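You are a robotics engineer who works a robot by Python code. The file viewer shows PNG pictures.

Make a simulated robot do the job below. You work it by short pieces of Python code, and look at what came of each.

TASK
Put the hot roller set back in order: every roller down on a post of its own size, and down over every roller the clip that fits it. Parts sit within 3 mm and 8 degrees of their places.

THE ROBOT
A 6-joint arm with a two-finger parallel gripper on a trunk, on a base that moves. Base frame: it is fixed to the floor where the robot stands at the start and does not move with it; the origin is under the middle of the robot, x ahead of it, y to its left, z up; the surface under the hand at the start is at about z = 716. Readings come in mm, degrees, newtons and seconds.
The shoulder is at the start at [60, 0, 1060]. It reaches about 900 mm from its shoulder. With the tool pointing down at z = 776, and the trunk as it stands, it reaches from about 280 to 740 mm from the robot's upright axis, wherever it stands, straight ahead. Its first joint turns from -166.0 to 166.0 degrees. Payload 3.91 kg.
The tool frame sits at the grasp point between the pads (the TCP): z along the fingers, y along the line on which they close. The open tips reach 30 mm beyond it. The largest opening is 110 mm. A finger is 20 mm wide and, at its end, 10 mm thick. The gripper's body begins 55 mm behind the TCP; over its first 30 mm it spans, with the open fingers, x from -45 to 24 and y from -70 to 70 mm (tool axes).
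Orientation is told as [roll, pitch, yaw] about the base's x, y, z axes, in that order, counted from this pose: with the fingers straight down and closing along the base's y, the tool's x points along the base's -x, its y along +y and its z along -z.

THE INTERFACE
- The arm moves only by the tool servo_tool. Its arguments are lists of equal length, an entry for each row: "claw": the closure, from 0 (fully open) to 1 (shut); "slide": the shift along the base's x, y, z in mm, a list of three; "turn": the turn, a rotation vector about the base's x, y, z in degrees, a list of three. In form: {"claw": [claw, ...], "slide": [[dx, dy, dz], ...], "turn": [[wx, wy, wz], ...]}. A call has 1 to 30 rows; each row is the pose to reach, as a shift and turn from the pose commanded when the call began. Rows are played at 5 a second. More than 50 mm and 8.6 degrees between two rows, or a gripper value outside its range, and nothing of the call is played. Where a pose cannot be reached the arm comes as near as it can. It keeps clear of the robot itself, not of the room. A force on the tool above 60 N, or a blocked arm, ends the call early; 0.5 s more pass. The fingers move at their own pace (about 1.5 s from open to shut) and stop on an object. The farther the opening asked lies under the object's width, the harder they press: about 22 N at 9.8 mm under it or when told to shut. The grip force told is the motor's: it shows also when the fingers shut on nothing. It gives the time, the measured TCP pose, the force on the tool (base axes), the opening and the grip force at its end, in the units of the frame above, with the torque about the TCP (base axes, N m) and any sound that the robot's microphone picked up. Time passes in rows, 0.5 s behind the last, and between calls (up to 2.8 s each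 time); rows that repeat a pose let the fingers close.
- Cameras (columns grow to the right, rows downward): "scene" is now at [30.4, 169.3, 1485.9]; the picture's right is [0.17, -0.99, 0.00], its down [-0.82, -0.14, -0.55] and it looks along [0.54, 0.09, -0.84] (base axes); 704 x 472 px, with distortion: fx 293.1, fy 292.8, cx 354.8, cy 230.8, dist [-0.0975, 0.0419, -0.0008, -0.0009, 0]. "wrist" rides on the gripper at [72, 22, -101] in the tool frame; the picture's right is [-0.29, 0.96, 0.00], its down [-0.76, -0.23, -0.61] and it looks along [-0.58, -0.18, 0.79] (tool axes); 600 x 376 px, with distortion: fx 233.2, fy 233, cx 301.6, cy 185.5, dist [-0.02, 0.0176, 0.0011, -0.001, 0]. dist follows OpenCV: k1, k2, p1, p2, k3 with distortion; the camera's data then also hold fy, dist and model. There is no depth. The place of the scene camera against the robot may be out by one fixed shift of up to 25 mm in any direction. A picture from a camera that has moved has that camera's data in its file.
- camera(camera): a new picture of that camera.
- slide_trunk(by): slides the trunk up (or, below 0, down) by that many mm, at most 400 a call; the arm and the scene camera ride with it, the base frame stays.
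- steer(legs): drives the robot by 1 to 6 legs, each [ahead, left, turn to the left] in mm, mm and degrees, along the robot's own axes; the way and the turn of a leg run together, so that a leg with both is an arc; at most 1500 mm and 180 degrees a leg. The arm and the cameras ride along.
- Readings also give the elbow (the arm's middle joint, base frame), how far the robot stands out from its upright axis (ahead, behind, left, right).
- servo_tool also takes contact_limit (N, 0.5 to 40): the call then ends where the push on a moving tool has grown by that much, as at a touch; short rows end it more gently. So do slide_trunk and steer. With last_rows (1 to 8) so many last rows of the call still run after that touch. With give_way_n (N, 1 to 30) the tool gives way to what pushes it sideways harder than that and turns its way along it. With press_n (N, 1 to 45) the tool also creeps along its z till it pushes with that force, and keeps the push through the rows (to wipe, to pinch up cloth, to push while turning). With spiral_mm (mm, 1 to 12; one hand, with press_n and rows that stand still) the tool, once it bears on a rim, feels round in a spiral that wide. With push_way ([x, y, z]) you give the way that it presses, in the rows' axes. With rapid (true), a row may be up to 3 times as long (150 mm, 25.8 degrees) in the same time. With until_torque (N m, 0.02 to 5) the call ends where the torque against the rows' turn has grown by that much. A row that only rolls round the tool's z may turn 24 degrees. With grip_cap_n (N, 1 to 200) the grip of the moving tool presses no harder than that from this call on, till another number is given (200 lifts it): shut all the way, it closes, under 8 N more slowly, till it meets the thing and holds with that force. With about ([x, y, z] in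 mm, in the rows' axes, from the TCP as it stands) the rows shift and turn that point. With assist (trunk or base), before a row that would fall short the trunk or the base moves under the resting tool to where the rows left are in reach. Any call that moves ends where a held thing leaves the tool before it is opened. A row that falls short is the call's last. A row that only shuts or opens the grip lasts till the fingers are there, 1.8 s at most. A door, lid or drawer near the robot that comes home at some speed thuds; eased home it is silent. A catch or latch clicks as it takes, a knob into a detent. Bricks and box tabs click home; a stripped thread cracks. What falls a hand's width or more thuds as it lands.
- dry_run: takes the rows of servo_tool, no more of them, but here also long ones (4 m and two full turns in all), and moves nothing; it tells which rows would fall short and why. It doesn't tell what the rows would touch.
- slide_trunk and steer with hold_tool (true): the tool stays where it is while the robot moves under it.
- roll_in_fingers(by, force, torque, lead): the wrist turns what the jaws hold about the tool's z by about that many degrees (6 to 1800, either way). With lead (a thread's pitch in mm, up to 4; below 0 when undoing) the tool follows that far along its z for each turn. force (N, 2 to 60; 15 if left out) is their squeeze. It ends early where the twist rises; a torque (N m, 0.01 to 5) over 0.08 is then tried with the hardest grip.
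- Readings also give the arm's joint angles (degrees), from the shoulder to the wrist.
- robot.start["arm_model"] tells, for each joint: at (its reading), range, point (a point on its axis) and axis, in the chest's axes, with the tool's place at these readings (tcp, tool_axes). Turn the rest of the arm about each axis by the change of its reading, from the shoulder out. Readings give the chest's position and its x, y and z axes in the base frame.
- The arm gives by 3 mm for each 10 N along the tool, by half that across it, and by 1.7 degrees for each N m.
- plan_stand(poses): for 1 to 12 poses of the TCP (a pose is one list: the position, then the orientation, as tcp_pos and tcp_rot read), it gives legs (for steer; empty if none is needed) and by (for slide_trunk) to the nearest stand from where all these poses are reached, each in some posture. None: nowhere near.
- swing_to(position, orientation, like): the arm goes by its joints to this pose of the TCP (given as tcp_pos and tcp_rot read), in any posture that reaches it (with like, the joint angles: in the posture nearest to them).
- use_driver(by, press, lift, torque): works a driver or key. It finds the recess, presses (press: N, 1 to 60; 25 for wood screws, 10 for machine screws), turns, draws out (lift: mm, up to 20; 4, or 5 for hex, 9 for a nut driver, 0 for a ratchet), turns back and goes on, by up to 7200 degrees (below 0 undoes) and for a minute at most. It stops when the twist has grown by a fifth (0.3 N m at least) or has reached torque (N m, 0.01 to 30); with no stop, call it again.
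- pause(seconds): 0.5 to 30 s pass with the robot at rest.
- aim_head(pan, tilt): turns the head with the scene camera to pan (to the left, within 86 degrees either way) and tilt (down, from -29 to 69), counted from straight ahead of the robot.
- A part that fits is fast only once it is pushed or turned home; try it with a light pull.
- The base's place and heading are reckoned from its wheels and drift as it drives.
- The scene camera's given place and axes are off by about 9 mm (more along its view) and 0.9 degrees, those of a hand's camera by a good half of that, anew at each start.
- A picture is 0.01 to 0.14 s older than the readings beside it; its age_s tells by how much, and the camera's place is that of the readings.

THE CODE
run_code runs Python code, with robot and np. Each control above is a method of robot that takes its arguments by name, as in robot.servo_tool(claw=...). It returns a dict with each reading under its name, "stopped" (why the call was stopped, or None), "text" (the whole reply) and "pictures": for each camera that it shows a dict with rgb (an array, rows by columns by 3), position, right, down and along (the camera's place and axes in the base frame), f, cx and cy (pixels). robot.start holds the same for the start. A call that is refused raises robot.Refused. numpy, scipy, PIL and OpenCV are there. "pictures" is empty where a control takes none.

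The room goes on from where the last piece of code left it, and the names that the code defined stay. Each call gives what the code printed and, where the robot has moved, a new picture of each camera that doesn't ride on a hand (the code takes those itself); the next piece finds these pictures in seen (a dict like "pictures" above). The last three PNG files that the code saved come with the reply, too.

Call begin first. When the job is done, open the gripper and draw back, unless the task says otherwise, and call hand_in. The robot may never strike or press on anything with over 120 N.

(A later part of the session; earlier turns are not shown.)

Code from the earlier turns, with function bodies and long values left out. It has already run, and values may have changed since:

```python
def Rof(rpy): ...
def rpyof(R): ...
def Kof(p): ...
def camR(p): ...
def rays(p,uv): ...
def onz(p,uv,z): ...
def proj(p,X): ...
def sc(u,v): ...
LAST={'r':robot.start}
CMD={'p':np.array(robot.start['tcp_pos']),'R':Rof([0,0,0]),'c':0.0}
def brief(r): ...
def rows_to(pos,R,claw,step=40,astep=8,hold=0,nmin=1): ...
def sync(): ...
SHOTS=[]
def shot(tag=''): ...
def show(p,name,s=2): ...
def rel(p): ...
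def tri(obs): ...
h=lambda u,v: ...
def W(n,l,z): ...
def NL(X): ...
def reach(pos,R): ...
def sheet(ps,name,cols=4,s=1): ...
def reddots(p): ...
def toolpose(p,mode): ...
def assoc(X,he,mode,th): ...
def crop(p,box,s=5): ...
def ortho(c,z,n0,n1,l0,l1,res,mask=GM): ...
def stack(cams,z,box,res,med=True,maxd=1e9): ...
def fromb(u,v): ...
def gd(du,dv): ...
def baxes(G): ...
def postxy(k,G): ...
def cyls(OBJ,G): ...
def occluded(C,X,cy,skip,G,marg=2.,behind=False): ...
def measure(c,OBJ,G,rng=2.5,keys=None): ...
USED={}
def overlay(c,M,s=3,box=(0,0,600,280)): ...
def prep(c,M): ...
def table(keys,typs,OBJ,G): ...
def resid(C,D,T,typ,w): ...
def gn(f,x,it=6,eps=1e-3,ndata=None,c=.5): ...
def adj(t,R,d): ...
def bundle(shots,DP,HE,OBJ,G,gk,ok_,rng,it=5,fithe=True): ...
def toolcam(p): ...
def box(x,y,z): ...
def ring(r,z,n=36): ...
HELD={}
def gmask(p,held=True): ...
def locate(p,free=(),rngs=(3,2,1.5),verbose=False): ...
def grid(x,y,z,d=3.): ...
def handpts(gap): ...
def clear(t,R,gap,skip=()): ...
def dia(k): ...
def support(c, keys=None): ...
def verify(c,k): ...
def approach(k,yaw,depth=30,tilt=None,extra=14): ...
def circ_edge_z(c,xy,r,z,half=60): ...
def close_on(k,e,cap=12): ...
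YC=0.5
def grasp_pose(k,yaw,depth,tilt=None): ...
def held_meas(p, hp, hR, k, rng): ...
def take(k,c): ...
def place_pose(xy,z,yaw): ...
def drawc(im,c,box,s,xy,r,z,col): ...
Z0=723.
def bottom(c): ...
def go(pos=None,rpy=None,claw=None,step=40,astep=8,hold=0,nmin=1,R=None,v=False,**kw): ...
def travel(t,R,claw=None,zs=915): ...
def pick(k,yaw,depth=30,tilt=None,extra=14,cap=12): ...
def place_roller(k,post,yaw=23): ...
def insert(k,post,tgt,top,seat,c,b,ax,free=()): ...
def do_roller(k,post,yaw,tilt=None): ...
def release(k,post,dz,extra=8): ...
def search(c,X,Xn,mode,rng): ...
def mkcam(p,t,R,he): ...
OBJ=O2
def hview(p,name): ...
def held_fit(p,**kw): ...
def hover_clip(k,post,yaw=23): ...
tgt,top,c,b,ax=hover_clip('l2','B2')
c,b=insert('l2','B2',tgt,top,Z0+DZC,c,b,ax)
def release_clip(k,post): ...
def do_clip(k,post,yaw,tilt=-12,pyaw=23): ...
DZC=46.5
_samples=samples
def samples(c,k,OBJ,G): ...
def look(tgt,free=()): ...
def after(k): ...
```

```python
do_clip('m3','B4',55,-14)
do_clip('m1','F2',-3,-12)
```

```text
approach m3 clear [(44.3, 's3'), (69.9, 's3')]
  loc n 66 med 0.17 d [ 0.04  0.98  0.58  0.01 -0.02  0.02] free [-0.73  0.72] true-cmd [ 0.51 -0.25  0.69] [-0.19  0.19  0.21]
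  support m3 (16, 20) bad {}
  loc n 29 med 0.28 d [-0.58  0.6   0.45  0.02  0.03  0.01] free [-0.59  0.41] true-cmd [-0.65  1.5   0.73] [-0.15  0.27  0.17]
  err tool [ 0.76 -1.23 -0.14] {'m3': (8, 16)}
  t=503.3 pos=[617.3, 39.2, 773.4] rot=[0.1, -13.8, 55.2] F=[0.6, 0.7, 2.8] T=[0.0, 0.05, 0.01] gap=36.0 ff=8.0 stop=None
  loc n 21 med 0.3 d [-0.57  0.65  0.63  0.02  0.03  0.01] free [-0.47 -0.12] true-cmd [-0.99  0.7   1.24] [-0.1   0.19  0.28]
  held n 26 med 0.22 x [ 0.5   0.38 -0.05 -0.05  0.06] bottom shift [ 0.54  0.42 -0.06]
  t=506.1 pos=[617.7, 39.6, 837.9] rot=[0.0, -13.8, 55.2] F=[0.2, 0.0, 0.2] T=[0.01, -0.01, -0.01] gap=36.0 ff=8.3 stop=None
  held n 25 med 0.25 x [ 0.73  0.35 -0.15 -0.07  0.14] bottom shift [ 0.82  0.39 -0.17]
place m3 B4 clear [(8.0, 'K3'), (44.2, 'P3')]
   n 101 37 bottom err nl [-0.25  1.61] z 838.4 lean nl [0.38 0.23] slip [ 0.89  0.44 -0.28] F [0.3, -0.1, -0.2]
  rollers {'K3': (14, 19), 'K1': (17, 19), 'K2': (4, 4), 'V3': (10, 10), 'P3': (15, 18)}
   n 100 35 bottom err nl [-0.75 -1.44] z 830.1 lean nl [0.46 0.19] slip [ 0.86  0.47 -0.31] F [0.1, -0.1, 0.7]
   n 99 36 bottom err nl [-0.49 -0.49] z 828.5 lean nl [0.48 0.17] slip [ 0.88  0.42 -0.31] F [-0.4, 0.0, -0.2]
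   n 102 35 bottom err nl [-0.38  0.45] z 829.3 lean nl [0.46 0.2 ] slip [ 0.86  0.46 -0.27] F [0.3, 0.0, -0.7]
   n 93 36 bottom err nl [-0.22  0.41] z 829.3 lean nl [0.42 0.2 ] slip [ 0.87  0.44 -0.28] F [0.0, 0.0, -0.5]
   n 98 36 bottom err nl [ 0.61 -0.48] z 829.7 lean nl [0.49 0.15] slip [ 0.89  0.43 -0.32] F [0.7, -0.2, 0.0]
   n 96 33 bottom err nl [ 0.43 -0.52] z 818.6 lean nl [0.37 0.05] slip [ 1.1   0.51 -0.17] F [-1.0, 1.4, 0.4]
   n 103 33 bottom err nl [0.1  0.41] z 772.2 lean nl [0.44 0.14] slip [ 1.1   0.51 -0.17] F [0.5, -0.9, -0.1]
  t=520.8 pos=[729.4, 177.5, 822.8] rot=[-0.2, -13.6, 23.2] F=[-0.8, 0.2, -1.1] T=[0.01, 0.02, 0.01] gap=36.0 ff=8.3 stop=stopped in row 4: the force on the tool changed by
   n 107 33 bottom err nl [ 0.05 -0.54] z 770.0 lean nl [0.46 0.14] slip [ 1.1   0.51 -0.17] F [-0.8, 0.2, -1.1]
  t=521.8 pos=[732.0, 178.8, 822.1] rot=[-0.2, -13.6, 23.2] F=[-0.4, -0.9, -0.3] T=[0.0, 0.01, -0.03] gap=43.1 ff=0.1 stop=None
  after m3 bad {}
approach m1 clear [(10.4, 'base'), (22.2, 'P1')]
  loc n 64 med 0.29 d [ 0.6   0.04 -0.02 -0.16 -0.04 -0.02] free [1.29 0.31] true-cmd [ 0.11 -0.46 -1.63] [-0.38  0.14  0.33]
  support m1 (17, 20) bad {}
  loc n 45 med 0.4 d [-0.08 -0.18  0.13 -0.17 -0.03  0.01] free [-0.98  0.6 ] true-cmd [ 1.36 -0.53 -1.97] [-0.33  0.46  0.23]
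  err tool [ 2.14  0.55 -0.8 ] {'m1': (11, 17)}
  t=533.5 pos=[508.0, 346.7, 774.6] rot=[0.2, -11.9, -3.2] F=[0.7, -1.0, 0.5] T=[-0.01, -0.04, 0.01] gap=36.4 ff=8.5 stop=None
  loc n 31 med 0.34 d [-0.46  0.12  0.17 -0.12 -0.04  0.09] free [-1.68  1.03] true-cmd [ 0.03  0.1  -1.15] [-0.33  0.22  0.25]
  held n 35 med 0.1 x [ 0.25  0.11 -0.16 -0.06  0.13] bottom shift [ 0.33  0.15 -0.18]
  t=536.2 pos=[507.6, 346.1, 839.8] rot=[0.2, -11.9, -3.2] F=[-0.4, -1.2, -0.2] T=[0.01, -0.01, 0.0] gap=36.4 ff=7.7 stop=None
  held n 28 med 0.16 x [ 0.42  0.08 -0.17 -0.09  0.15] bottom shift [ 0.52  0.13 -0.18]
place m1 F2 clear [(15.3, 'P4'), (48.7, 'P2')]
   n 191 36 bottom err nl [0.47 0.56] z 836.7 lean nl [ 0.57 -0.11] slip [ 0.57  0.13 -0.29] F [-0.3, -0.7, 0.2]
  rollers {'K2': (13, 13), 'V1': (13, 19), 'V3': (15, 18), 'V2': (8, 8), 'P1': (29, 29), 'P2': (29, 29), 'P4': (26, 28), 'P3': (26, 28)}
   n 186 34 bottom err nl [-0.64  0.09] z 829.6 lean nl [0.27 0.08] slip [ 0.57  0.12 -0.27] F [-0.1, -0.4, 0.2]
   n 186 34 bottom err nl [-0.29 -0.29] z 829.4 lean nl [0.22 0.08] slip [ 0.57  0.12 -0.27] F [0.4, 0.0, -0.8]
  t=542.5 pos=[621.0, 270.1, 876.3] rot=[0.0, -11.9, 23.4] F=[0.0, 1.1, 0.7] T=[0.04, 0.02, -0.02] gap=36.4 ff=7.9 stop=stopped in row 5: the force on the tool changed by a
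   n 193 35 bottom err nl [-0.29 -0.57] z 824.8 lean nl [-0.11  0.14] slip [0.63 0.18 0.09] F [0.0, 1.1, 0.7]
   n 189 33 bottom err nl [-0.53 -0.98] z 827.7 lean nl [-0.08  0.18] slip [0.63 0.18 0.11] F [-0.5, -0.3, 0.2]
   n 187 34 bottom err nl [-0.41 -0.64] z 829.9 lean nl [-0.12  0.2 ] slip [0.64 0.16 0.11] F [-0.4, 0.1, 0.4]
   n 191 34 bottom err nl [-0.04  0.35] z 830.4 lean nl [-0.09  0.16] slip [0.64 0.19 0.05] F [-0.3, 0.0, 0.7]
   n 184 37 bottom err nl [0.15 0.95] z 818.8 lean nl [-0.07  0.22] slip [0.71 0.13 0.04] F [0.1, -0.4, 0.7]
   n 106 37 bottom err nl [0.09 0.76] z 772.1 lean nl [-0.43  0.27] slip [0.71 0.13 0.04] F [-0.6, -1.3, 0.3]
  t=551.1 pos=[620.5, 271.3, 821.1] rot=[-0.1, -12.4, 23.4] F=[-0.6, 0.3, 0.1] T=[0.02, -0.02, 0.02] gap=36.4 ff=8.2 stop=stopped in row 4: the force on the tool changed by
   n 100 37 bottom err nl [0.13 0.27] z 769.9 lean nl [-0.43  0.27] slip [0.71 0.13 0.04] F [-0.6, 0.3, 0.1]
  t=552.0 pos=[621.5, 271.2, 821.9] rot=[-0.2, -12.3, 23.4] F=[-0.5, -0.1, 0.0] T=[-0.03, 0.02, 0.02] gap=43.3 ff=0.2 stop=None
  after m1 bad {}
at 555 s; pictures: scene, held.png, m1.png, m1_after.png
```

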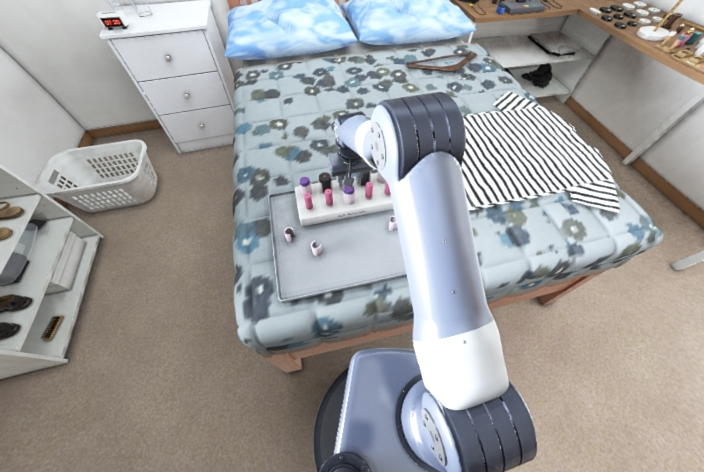

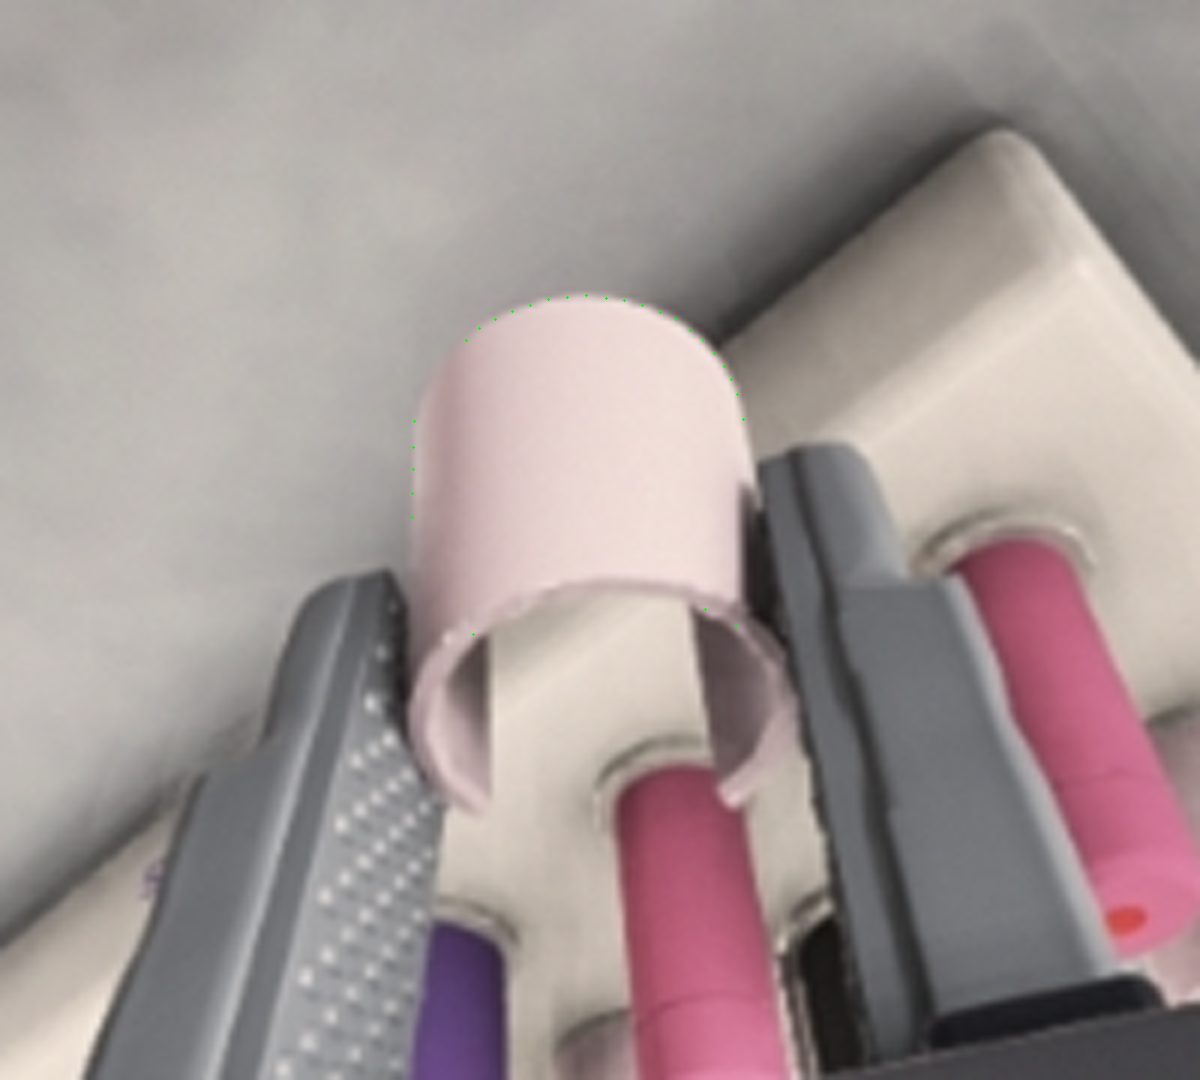

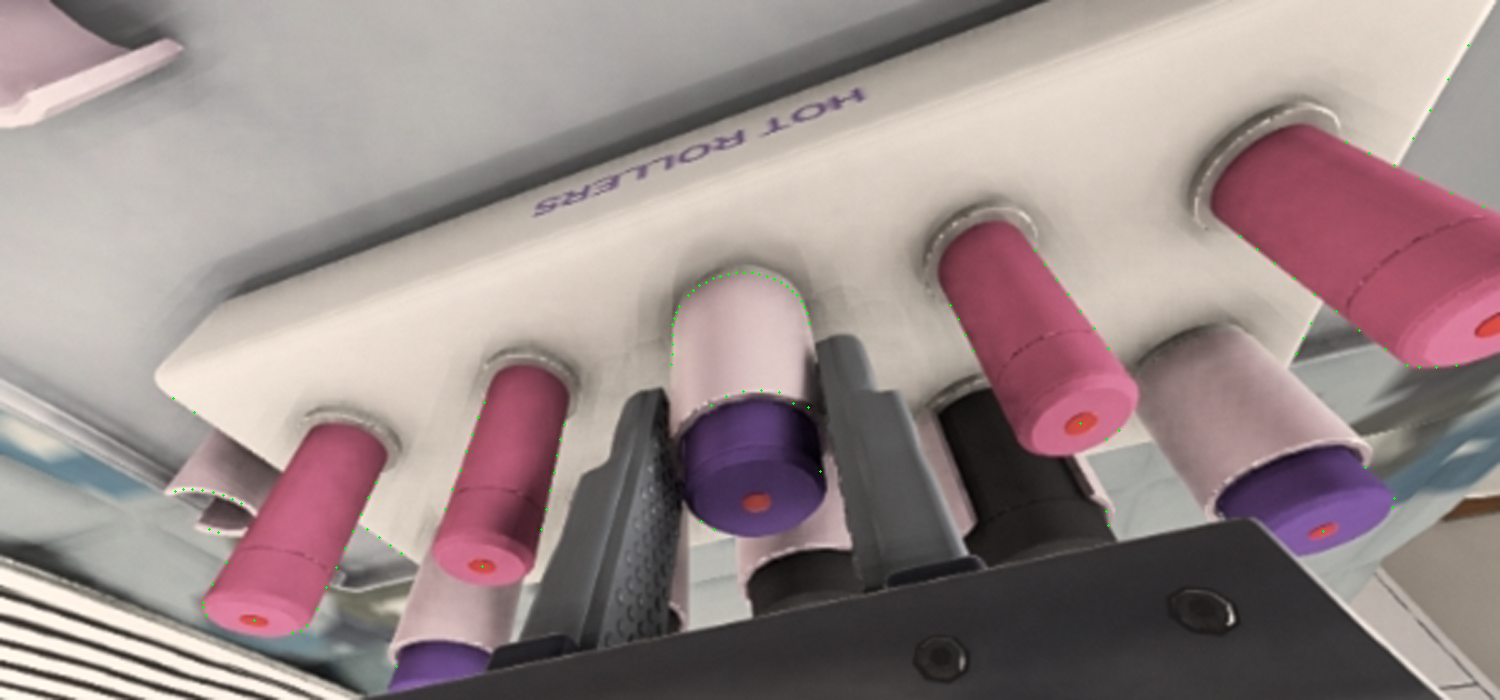

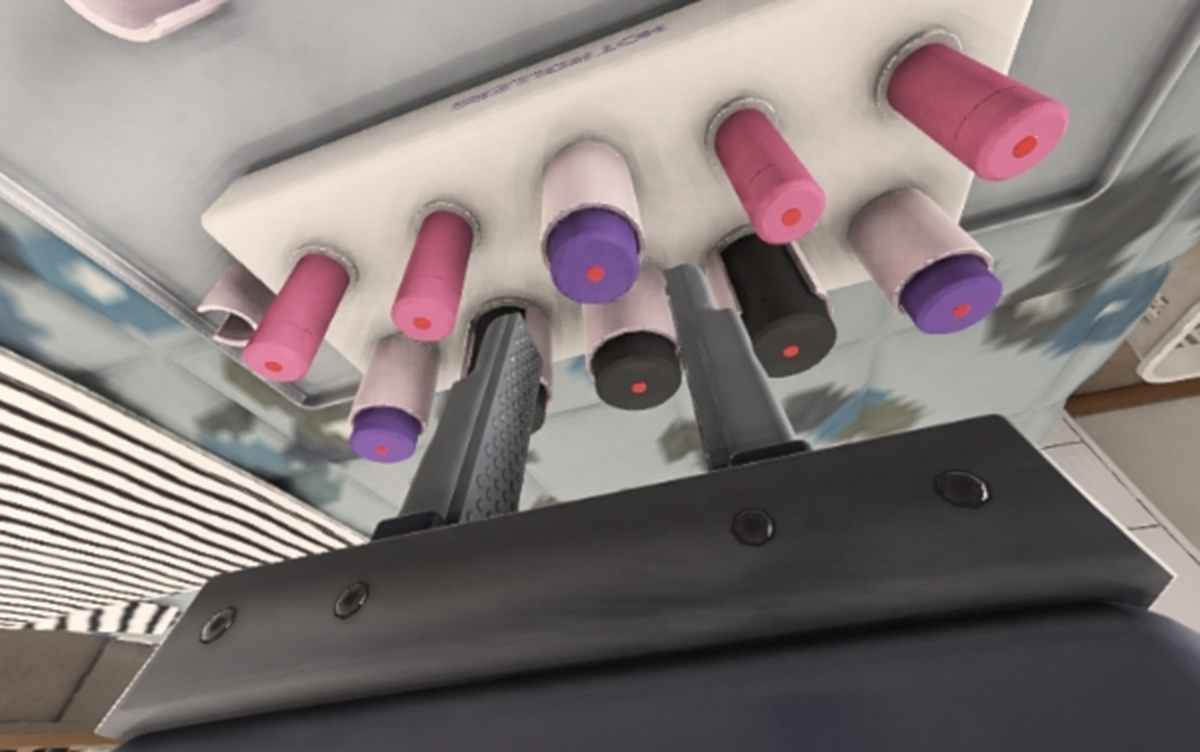

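```python
do_clip('s2','F1',-25,-12)
do_clip('s1','F0',-90,-10)
```

```text
approach s2 clear [(46.7, 's1'), (60.2, 's1')]
  loc n 43 med 0.27 d [-0.41 -0.05 -1.02 -0.04  0.07  0.02] free [ 0.01 -0.24] true-cmd [-1.31 -0.71  1.43] [0.2  0.24 0.33]
  support s2 (17, 20) bad {}
  loc n 24 med 0.33 d [-0.08 -0.01 -0.31 -0.01  0.01  0.  ] free [-0.49 -1.09] true-cmd [-0.09 -1.26  1.56] [0.21 0.57 0.1 ]
  err tool [ 1.33 -1.2  -0.15] {'s2': (8, 16)}
  t=563.7 pos=[442.0, 339.0, 773.9] rot=[-0.2, -12.1, -25.0] F=[-0.6, 0.0, 0.4] T=[-0.02, -0.02, -0.01] gap=28.1 ff=10.6 stop=None
  loc n 23 med 0.39 d [ 0.06 -0.1  -0.35 -0.01  0.02 -0.  ] free [-0.31  1.71] true-cmd [-0.46 -0.84  0.73] [0.02 0.22 0.16]
  held n 26 med 0.41 x [-0.2  -0.38 -0.    0.19 -0.07] bottom shift [-0.24 -0.5   0.01]
  t=566.4 pos=[441.7, 339.9, 839.0] rot=[-0.2, -12.1, -25.0] F=[-1.0, -0.8, 0.8] T=[-0.02, 0.01, -0.02] gap=28.1 ff=10.7 stop=None
  held n 25 med 0.33 x [-0.2  -0.28 -0.01  0.13 -0.08] bottom shift [-0.25 -0.36  0.01]
place s2 F1 clear [(11.8, 'm1'), (46.7, 'V2')]
   n 176 31 bottom err nl [-0.69 -2.63] z 839.6 lean nl [0.48 0.38] slip [-0.39 -1.85 -0.5 ] F [0.2, 1.0, -0.5]
  rollers {'K3': (17, 18), 'V1': (14, 18), 'V3': (14, 19), 'V2': (15, 19), 'P1': (27, 29), 'P2': (10, 10), 'P4': (26, 28), 'P3': (24, 29)}
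   n 175 30 bottom err nl [ 0.59 -0.21] z 829.4 lean nl [-0.14  0.04] slip [-0.44 -1.87 -0.45] F [0.0, -0.3, -0.8]
   n 176 31 bottom err nl [0.76 0.15] z 829.3 lean nl [-0.14  0.02] slip [-0.44 -1.87 -0.45] F [0.4, 0.8, -1.0]
   n 172 30 bottom err nl [-0.14  0.56] z 829.9 lean nl [-0.1   0.01] slip [-0.45 -1.83 -0.44] F [-1.5, -0.4, -0.1]
   n 175 30 bottom err nl [0.38 0.03] z 829.9 lean nl [-0.12  0.03] slip [-0.44 -1.87 -0.45] F [0.3, -0.4, -0.4]
  t=574.7 pos=[595.4, 329.4, 875.1] rot=[-0.1, -12.4, 23.4] F=[-1.2, 0.4, 0.4] T=[0.0, 0.01, 0.01] gap=28.1 ff=10.7 stop=stopped in row 6: the force on the tool changed by 
   n 170 29 bottom err nl [-0.79 -0.02] z 825.5 lean nl [-0.11  0.03] slip [-0.41 -1.82 -0.46] F [-1.2, 0.4, 0.4]
   n 177 32 bottom err nl [0.2  0.29] z 828.7 lean nl [-0.08 -0.  ] slip [-0.37 -1.85 -0.48] F [-0.4, 0.4, -0.2]
   n 174 30 bottom err nl [0.35 0.07] z 830.1 lean nl [-0.14  0.01] slip [-0.45 -1.83 -0.44] F [-0.3, -0.9, 0.8]
  t=577.4 pos=[595.9, 327.6, 877.3] rot=[0.0, -12.3, 23.4] F=[-0.2, 0.7, 0.2] T=[0.03, 0.03, -0.02] gap=28.1 ff=10.2 stop=stopped in row 5: the force on the tool changed by
   n 169 32 bottom err nl [-0.47 -0.6 ] z 826.7 lean nl [-0.06 -0.05] slip [-0.36 -1.83 -0.5 ] F [-0.2, 0.7, 0.2]
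   n 176 31 bottom err nl [ 0.9  -0.07] z 829.9 lean nl [-0.12  0.01] slip [-0.43 -1.85 -0.48] F [0.9, -0.4, 0.2]
   n 175 32 bottom err nl [-0.06  0.33] z 830.2 lean nl [-0.07  0.02] slip [-0.37 -1.84 -0.49] F [1.0, -0.3, -0.6]
   n 166 29 bottom err nl [-1.42 -0.09] z 818.7 lean nl [-0.16 -0.03] slip [-0.43 -1.77 -0.41] F [-0.3, 0.7, 0.1]
   n 81 29 bottom err nl [-0.58  0.48] z 771.7 lean nl [-0.1   0.06] slip [-0.43 -1.77 -0.41] F [-1.1, -0.7, 0.5]
  t=585.5 pos=[594.1, 328.5, 820.7] rot=[0.0, -12.4, 23.4] F=[-0.3, 1.2, 0.3] T=[0.03, 0.02, 0.02] gap=28.1 ff=10.6 stop=stopped in row 4: the force on the tool changed by 
   n 80 29 bottom err nl [-0.92  0.15] z 771.0 lean nl [-0.21  0.04] slip [-0.43 -1.77 -0.41] F [-0.3, 1.2, 0.3]
  t=586.6 pos=[596.3, 328.6, 818.8] rot=[-0.2, -12.1, 23.3] F=[0.1, -0.3, 0.9] T=[0.03, 0.0, -0.02] gap=34.5 ff=0.0 stop=None
  after s2 bad {}
approach s1 clear [(19.5, 'base'), (20.0, 'P1')]
  loc n 54 med 0.18 d [-0.5   0.42 -0.34 -0.    0.05 -0.  ] free [-0.31 -0.04] true-cmd [-1.04 -0.13 -1.32] [0.01 0.14 0.06]
  support s1 (16, 20) bad {}
  loc n 21 med 0.25 d [-0.73 -0.26  0.31 -0.01 -0.01 -0.02] free [ 0.41 -0.4 ] true-cmd [-0.1   0.1  -0.34] [0.03 0.14 0.1 ]
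  err tool [-0.46 -0.53  1.07] {'s1': (11, 17)}
  t=600.0 pos=[477.2, 432.1, 774.5] rot=[-0.3, -10.1, -89.9] F=[0.2, 0.1, -0.4] T=[0.02, 0.02, -0.01] gap=27.9 ff=8.4 stop=None
  loc n 21 med 0.2 d [-0.02  0.53  0.53 -0.03  0.02  0.03] free [ 0.63 -0.83] true-cmd [ 0.34 -0.54 -0.09] [-0.18  0.29  0.06]
  held n 30 med 0.12 x [ 0.34  0.01 -0.19 -0.07  0.27] bottom shift [ 0.52  0.05 -0.22]
  t=602.5 pos=[475.7, 431.8, 839.3] rot=[-0.3, -10.1, -89.9] F=[0.4, -0.8, -0.1] T=[0.01, 0.02, -0.02] gap=27.9 ff=8.4 stop=None
  held n 31 med 0.12 x [ 0.39  0.02 -0.14 -0.01  0.27] bottom shift [ 0.57  0.03 -0.17]
place s1 F0 clear [(18.7, 's2'), (50.1, 'P2')]
   n 142 26 bottom err nl [-0.24 -0.53] z 838.1 lean nl [ 0.49 -0.1 ] slip [ 0.64  0.21 -0.15] F [-0.3, 0.8, -0.3]
  rollers {'K3': (19, 19), 'K1': (17, 18), 'V3': (12, 18), 'V2': (15, 18), 'P1': (10, 10), 'P2': (13, 18), 'P4': (26, 28), 'P3': (22, 25)}
   n 139 26 bottom err nl [-0.31 -0.25] z 830.1 lean nl [ 0.38 -0.07] slip [ 0.63  0.23 -0.02] F [0.6, -1.0, 0.0]
   n 121 21 bottom err nl [-0.05  0.24] z 817.0 lean nl [ 0.38 -0.04] slip [0.55 0.32 0.02] F [0.6, -0.5, -0.1]
   n 47 21 bottom err nl [ 0.78 -0.48] z 772.9 lean nl [ 0.34 -0.12] slip [0.55 0.32 0.02] F [1.0, 0.2, -0.1]
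  t=616.7 pos=[571.7, 389.9, 823.4] rot=[-0.2, -9.9, 23.0] F=[-0.3, -0.2, 0.1] T=[0.0, 0.02, -0.01] gap=27.9 ff=8.2 stop=stopped in row 7: the force on the tool changed by 
   n 43 21 bottom err nl [0.47 0.4 ] z 769.7 lean nl [ 0.39 -0.08] slip [0.55 0.32 0.02] F [-0.3, -0.2, 0.1]
  t=617.7 pos=[571.8, 389.5, 823.3] rot=[-0.2, -9.9, 23.0] F=[0.3, 0.3, 0.0] T=[-0.01, 0.0, -0.01] gap=35.0 ff=0.0 stop=None
  after s1 bad {}
at 620 s; pictures: scene, held.png, s1.png, s1_after.png
```

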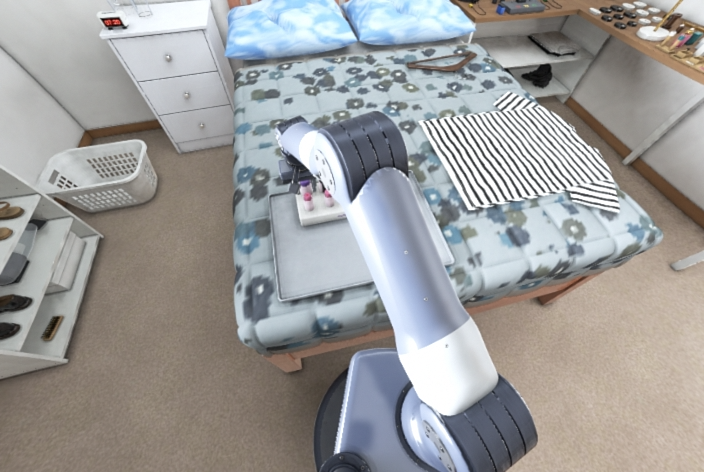

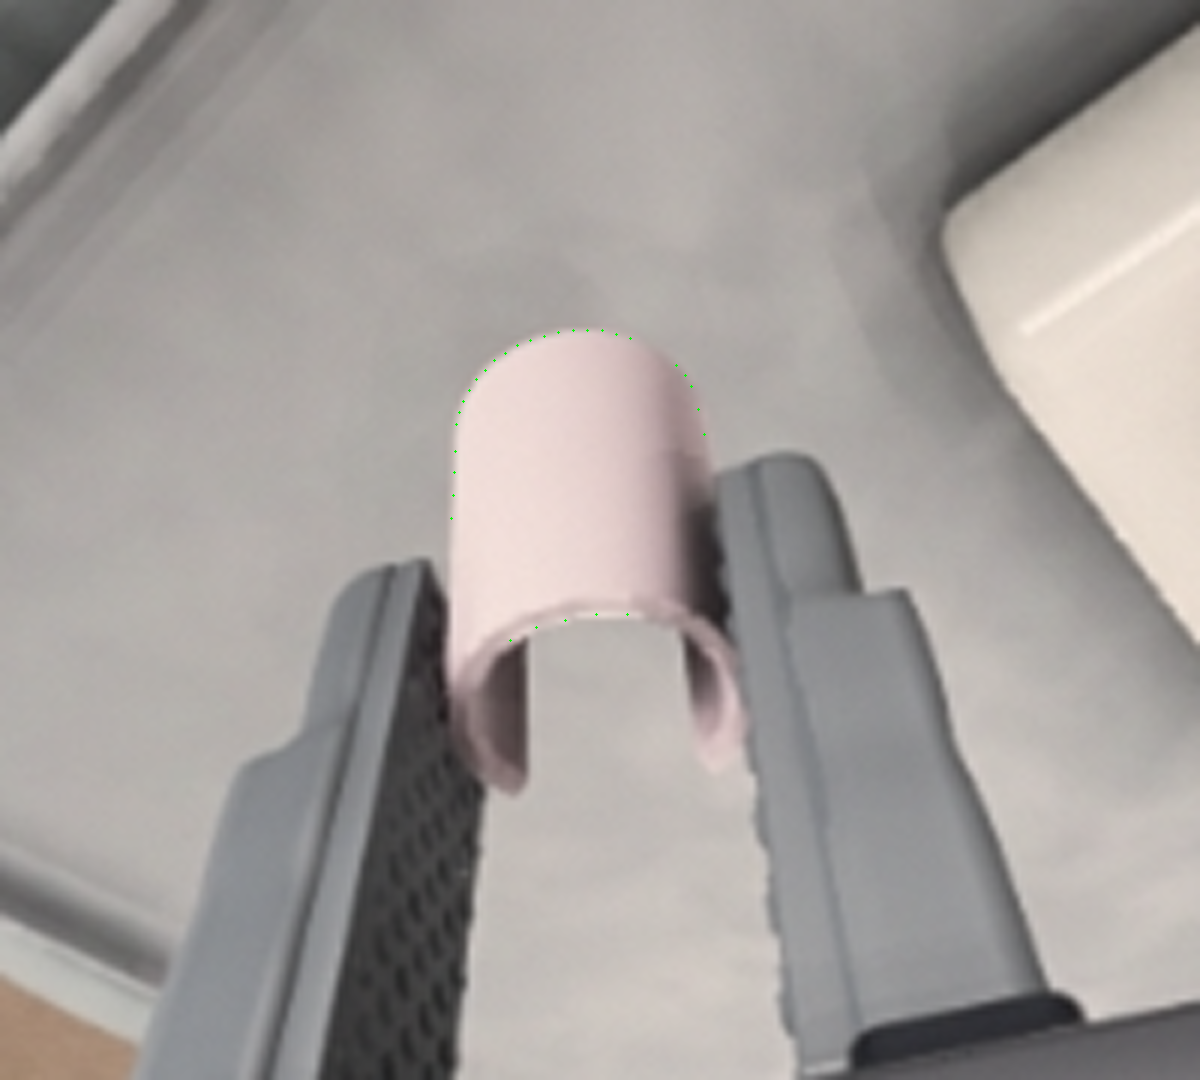

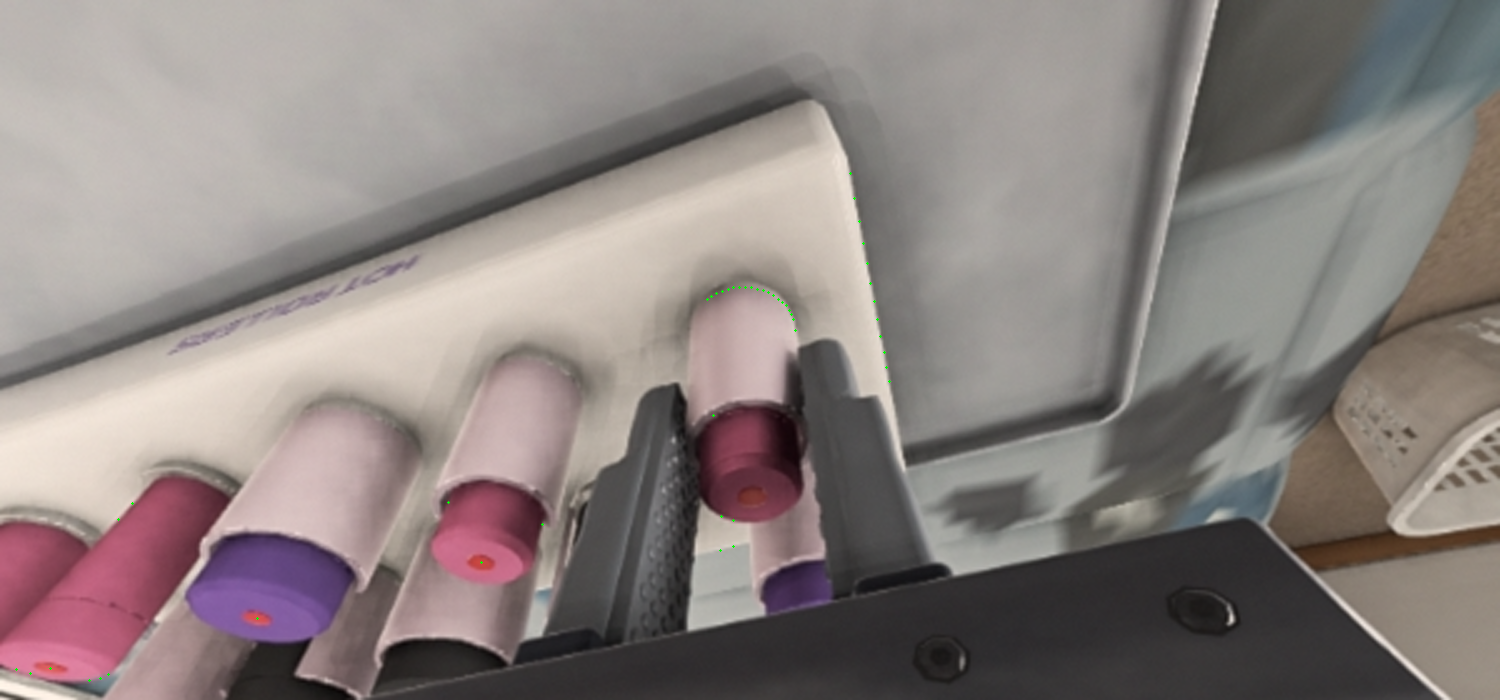

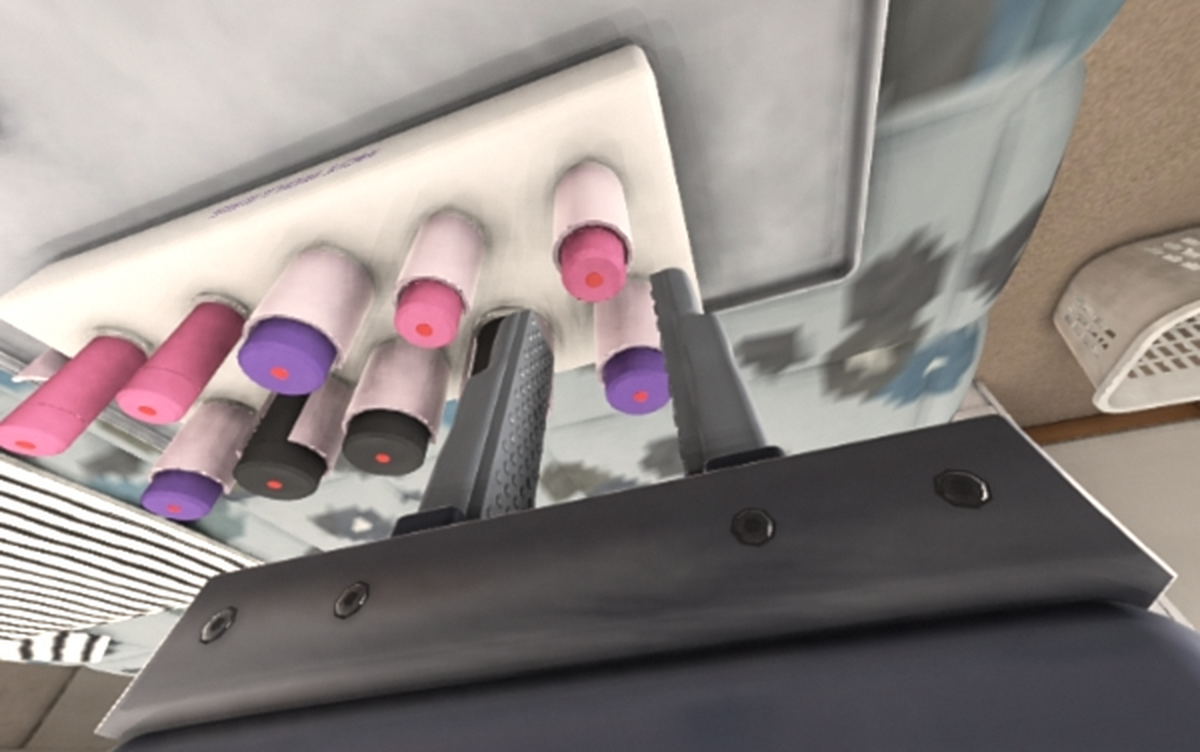

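```python
_take=take
def take(k,c):
    _take(k,c);mid=HELD['p']+HELD['R']@[0,0,HELD['h']-11];print('  y off',round(mid[1]-YC,2));HELD['p'][1]-=mid[1]-YC
do_clip('s3','F3',96,-10)
for y in(90,100,108): print(y,clear(*grasp_pose('s4',y,22,-10),dia('s4')+12,('s4',)),reach(*grasp_pose('s4',y,22,-10))[0])
```

```text
approach s3 clear [(31.3, 'base'), (22.3, 'P3')]
  loc n 61 med 0.25 d [ 0.31  0.22  0.36 -0.03  0.03  0.02] free [-0.74  0.28] true-cmd [0.62 0.68 0.46] [-0.09 -0.03  0.33]
  support s3 (17, 20) bad {'s4': (8, 20)}
  loc n 34 med 0.3 d [-0.34  0.53 -0.15 -0.06  0.    0.08] free [-0.23 -0.55] true-cmd [-0.2   0.67 -1.1 ] [-0.11 -0.15  0.38]
  err tool [ 0.32 -0.53 -1.65] {'s3': (14, 17)}
  t=628.9 pos=[574.0, 122.9, 773.4] rot=[0.2, -9.7, 96.3] F=[-0.3, -0.5, -0.8] T=[-0.02, 0.0, 0.02] gap=28.1 ff=8.4 stop=None
  loc n 24 med 0.22 d [-0.26  0.2  -0.56 -0.05  0.04  0.04] free [-1.28 -0.22] true-cmd [-0.51  0.71 -0.9 ] [-0.34  0.14  0.4 ]
  y off 0.1
  held n 29 med 0.12 x [ 0.28 -0.02 -0.12  0.01  0.16] bottom shift [ 0.37 -0.02 -0.14]
  t=631.6 pos=[572.9, 122.8, 837.5] rot=[0.2, -9.7, 96.3] F=[-0.9, 0.0, 0.4] T=[0.05, -0.02, 0.01] gap=28.1 ff=8.2 stop=None
  held n 18 med 0.16 x [ 0.23 -0.23 -0.08  0.07  0.13] bottom shift [ 0.31 -0.27 -0.09]
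place s3 F3 clear [(14.4, 'm1'), (46.6, 'V2')]
   n 155 28 bottom err nl [-0.52 -0.3 ] z 837.1 lean nl [0.33 0.17] slip [ 0.66  0.17 -0.24] F [0.8, 0.6, -1.0]
  rollers {'K1': (15, 18), 'K2': (17, 19), 'V1': (13, 18), 'V2': (12, 19), 'P2': (16, 19), 'P4': (9, 9), 'P3': (27, 28)}
   n 143 31 bottom err nl [-0.1   0.67] z 829.4 lean nl [0.41 0.15] slip [ 0.69  0.14 -0.28] F [0.0, 0.5, 0.5]
   n 146 28 bottom err nl [-0.14  0.24] z 829.2 lean nl [0.39 0.16] slip [ 0.68  0.15 -0.25] F [0.4, 0.1, -0.1]
   n 141 24 bottom err nl [0.44 0.07] z 819.0 lean nl [0.33 0.19] slip [ 0.57  0.26 -0.13] F [0.7, 0.3, 0.3]
   n 64 24 bottom err nl [-0.27 -0.17] z 772.1 lean nl [0.6  0.14] slip [ 0.57  0.26 -0.13] F [-0.3, 0.5, -1.2]
  t=645.2 pos=[648.7, 211.4, 819.7] rot=[0.1, -9.3, 23.3] F=[-0.6, 1.2, 0.6] T=[0.02, -0.02, -0.01] gap=28.1 ff=8.4 stop=stopped in row 5: the force on the tool changed by 
   n 65 24 bottom err nl [-0.33 -0.38] z 769.9 lean nl [0.55 0.07] slip [ 0.57  0.26 -0.13] F [-0.6, 1.2, 0.6]
  t=646.2 pos=[648.0, 212.7, 820.1] rot=[0.0, -9.2, 23.3] F=[0.2, 0.6, -0.1] T=[0.0, -0.02, 0.01] gap=35.4 ff=0.0 stop=None
  after s3 bad {}
90 [(10.8, 'base'), (20.1, 'P3')] True
100 [(15.2, 'base'), (25.4, 'P3')] True
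108 [(19.1, 'base'), (28.4, 'P3')] True
at 649 s; pictures: scene, held.png, s3.png, s3_after.png
```

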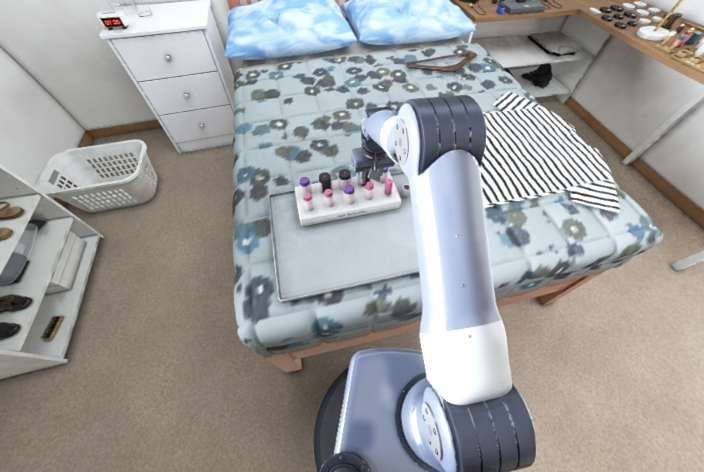

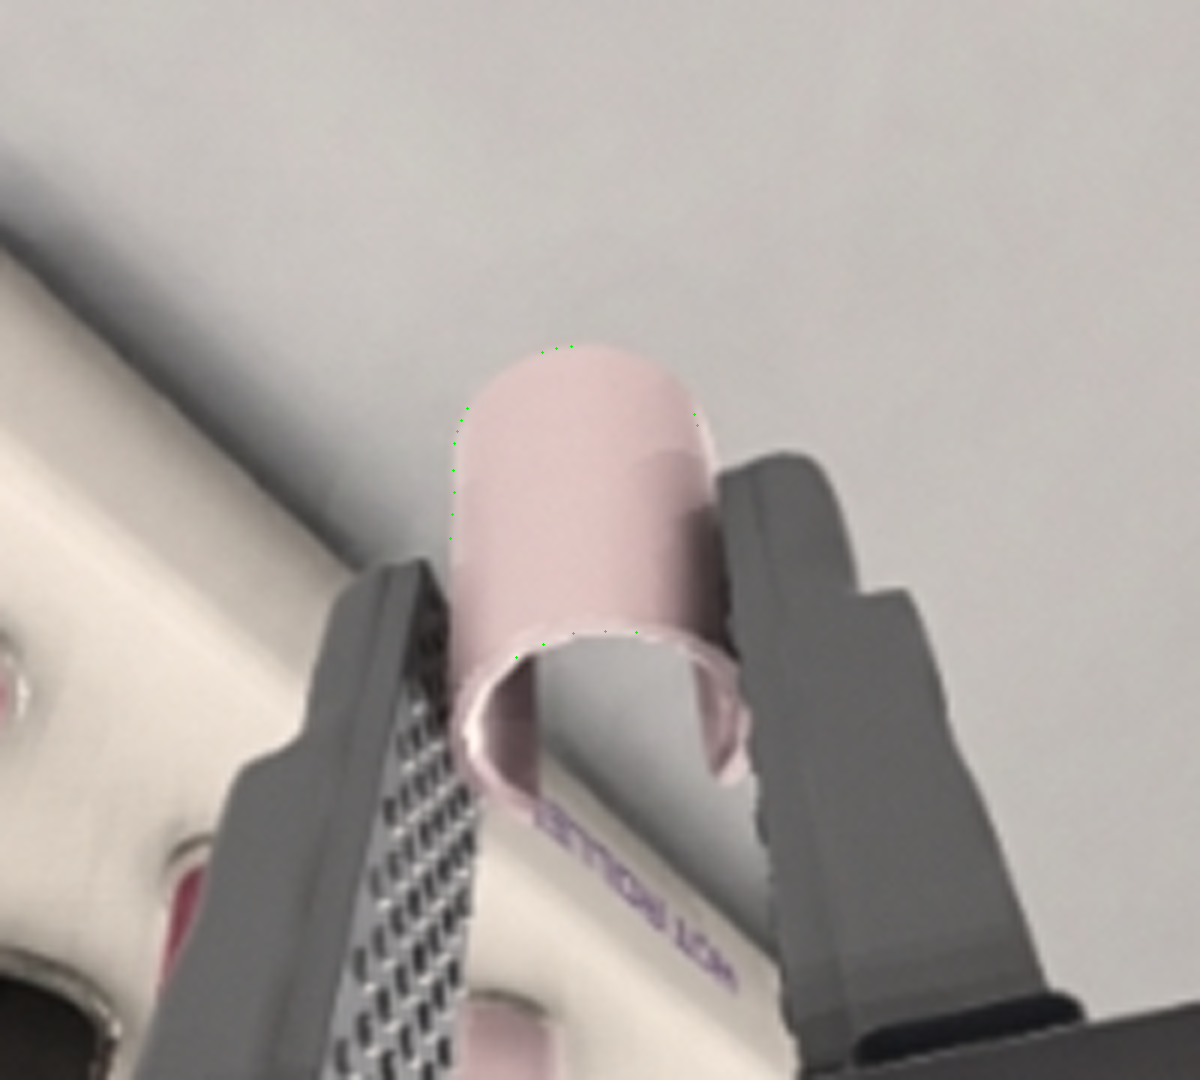

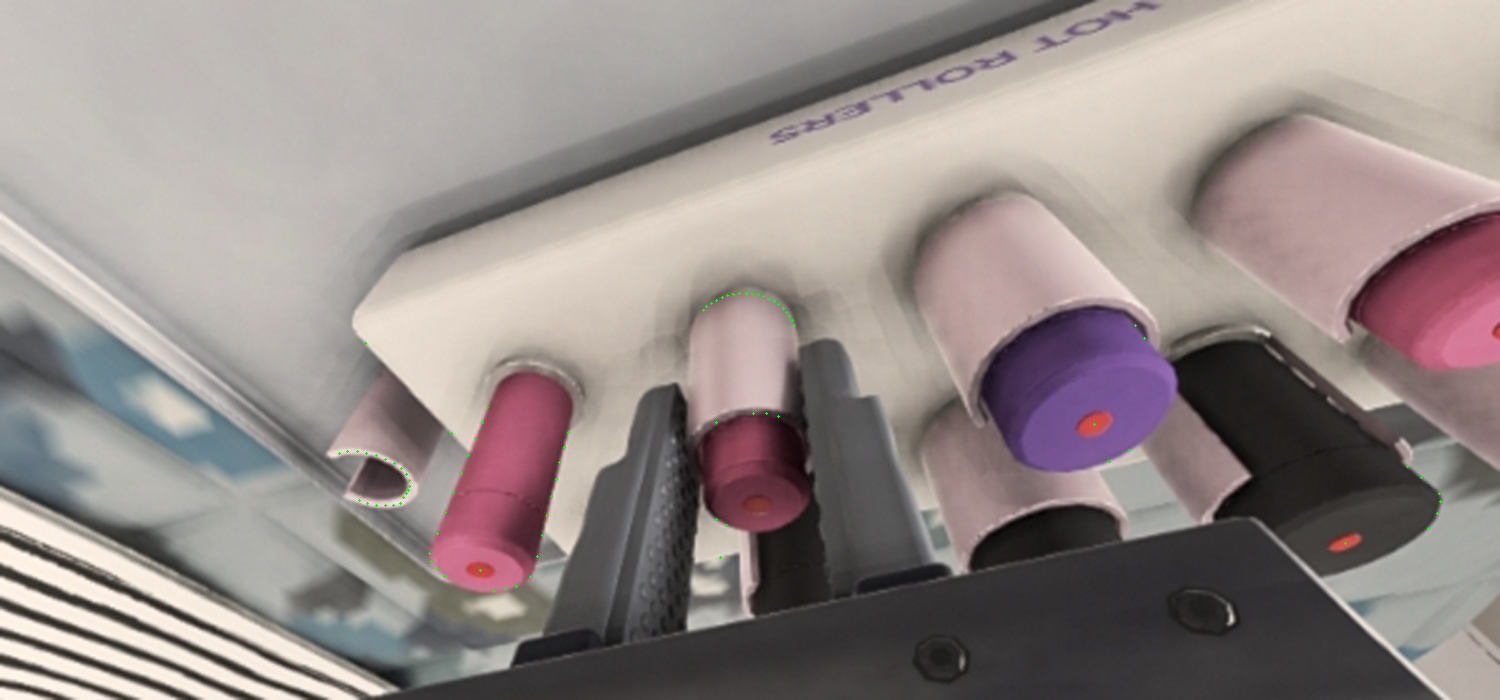

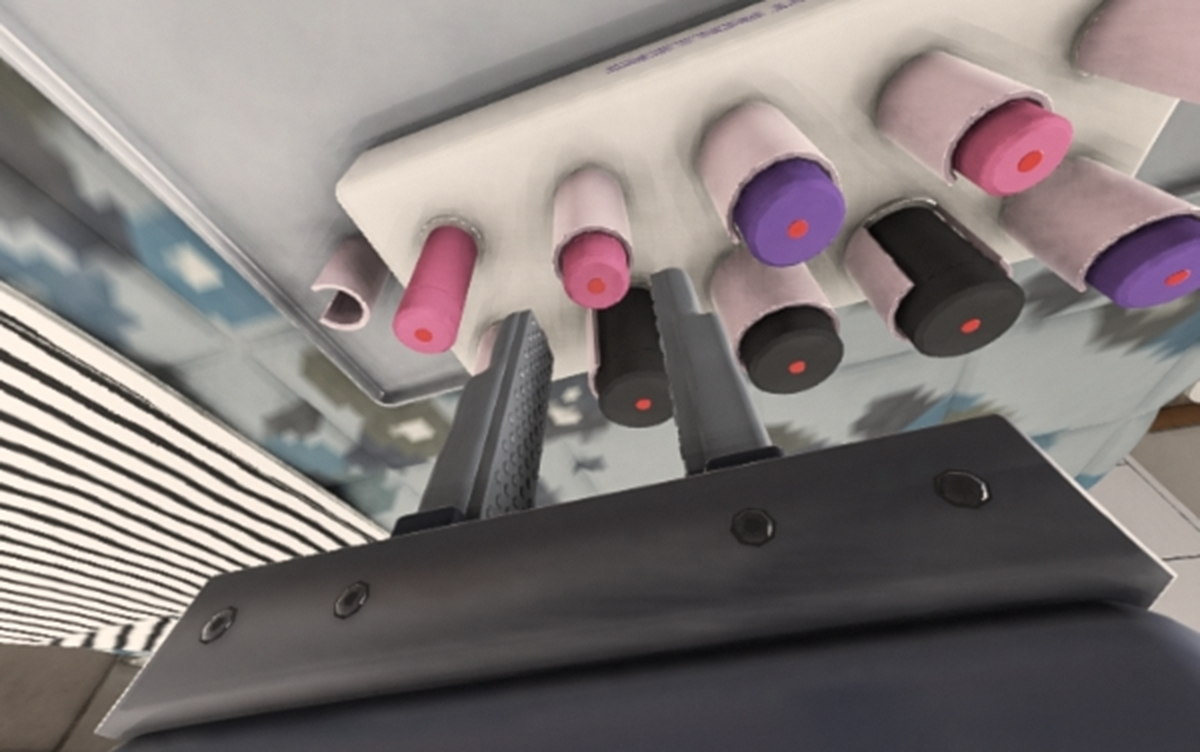

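```python
do_clip('s4','F4',98,-10)
```

```text
approach s4 clear [(14.3, 'base'), (24.4, 'P3')]
  loc n 19 med 0.26 d [-0.01  0.02 -0.19  0.    0.   -0.  ] free [ 0.97 -2.17] true-cmd [ 1.05 -1.11 -1.32] [-0.23 -0.12  0.18]
  support s4 (19, 20) bad {}
  loc n 19 med 0.2 d [ 0.01 -0.    0.22  0.    0.01 -0.  ] free [-1.25  0.22] true-cmd [ 0.22 -0.86  0.61] [-0.26 -0.1   0.19]
  err tool [0.31 0.42 1.91] {'s4': (18, 20)}
  t=657.7 pos=[715.1, 89.3, 775.9] rot=[0.1, -9.7, 98.1] F=[-0.3, 0.0, 0.2] T=[0.0, -0.04, -0.03] gap=28.4 ff=9.1 stop=None
  loc n 8 med 0.06 d [ 0.01 -0.02 -0.02 -0.   -0.   -0.  ] free [-1.13  2.07] true-cmd [ 0.18 -0.57  0.42] [-0.33  0.07  0.14]
  y off -0.01
  held n 18 med 0.13 x [ 0.22 -0.08 -0.18  0.    0.05] bottom shift [ 0.25 -0.08 -0.18]
  t=660.4 pos=[714.1, 89.8, 839.4] rot=[0.1, -9.7, 98.1] F=[1.0, 0.4, 0.0] T=[0.0, -0.03, 0.04] gap=28.4 ff=8.6 stop=None
  held n 18 med 0.17 x [ 0.36 -0.14 -0.17  0.03  0.07] bottom shift [ 0.41 -0.16 -0.18]
place s4 F4 clear [(19.3, 's3'), (50.6, 'P4')]
   n 97 17 bottom err nl [-0.28 -0.61] z 837.8 lean nl [0.35 0.19] slip [ 0.29 -0.07 -0.15] F [-0.8, 0.9, 0.6]
  rollers {'K3': (15, 18), 'K1': (17, 19), 'K2': (12, 17), 'V2': (14, 19), 'P4': (14, 19), 'P3': (10, 10)}
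   n 96 16 bottom err nl [0.1  0.56] z 830.6 lean nl [0.38 0.21] slip [ 0.28  0.02 -0.14] F [0.7, -0.5, -0.6]
   n 94 16 bottom err nl [0.02 0.38] z 829.0 lean nl [0.32 0.19] slip [ 0.27  0.01 -0.15] F [-0.2, -0.3, -0.3]
   n 91 16 bottom err nl [ 0.02 -0.52] z 818.9 lean nl [0.32 0.21] slip [ 0.21  0.01 -0.08] F [-0.6, 0.4, -0.9]
   n 29 16 bottom err nl [-0.73  0.25] z 772.5 lean nl [0.42 0.17] slip [ 0.21  0.01 -0.08] F [-0.4, 0.8, -0.5]
  t=673.4 pos=[670.0, 152.1, 823.0] rot=[0.0, -9.4, 23.4] F=[-0.5, 1.2, 0.1] T=[0.06, 0.03, 0.03] gap=28.4 ff=8.9 stop=stopped in row 5: the force on the tool changed by as
   n 27 16 bottom err nl [-0.75 -0.33] z 770.1 lean nl [0.37 0.09] slip [ 0.21  0.01 -0.08] F [-0.5, 1.2, 0.1]
  t=674.4 pos=[669.8, 152.6, 823.0] rot=[0.0, -9.3, 23.4] F=[-0.4, 0.4, -0.5] T=[0.0, 0.0, 0.01] gap=35.1 ff=0.0 stop=None
  after s4 bad {}
at 677 s; pictures: scene, held.png, s4.png, s4_after.png
```

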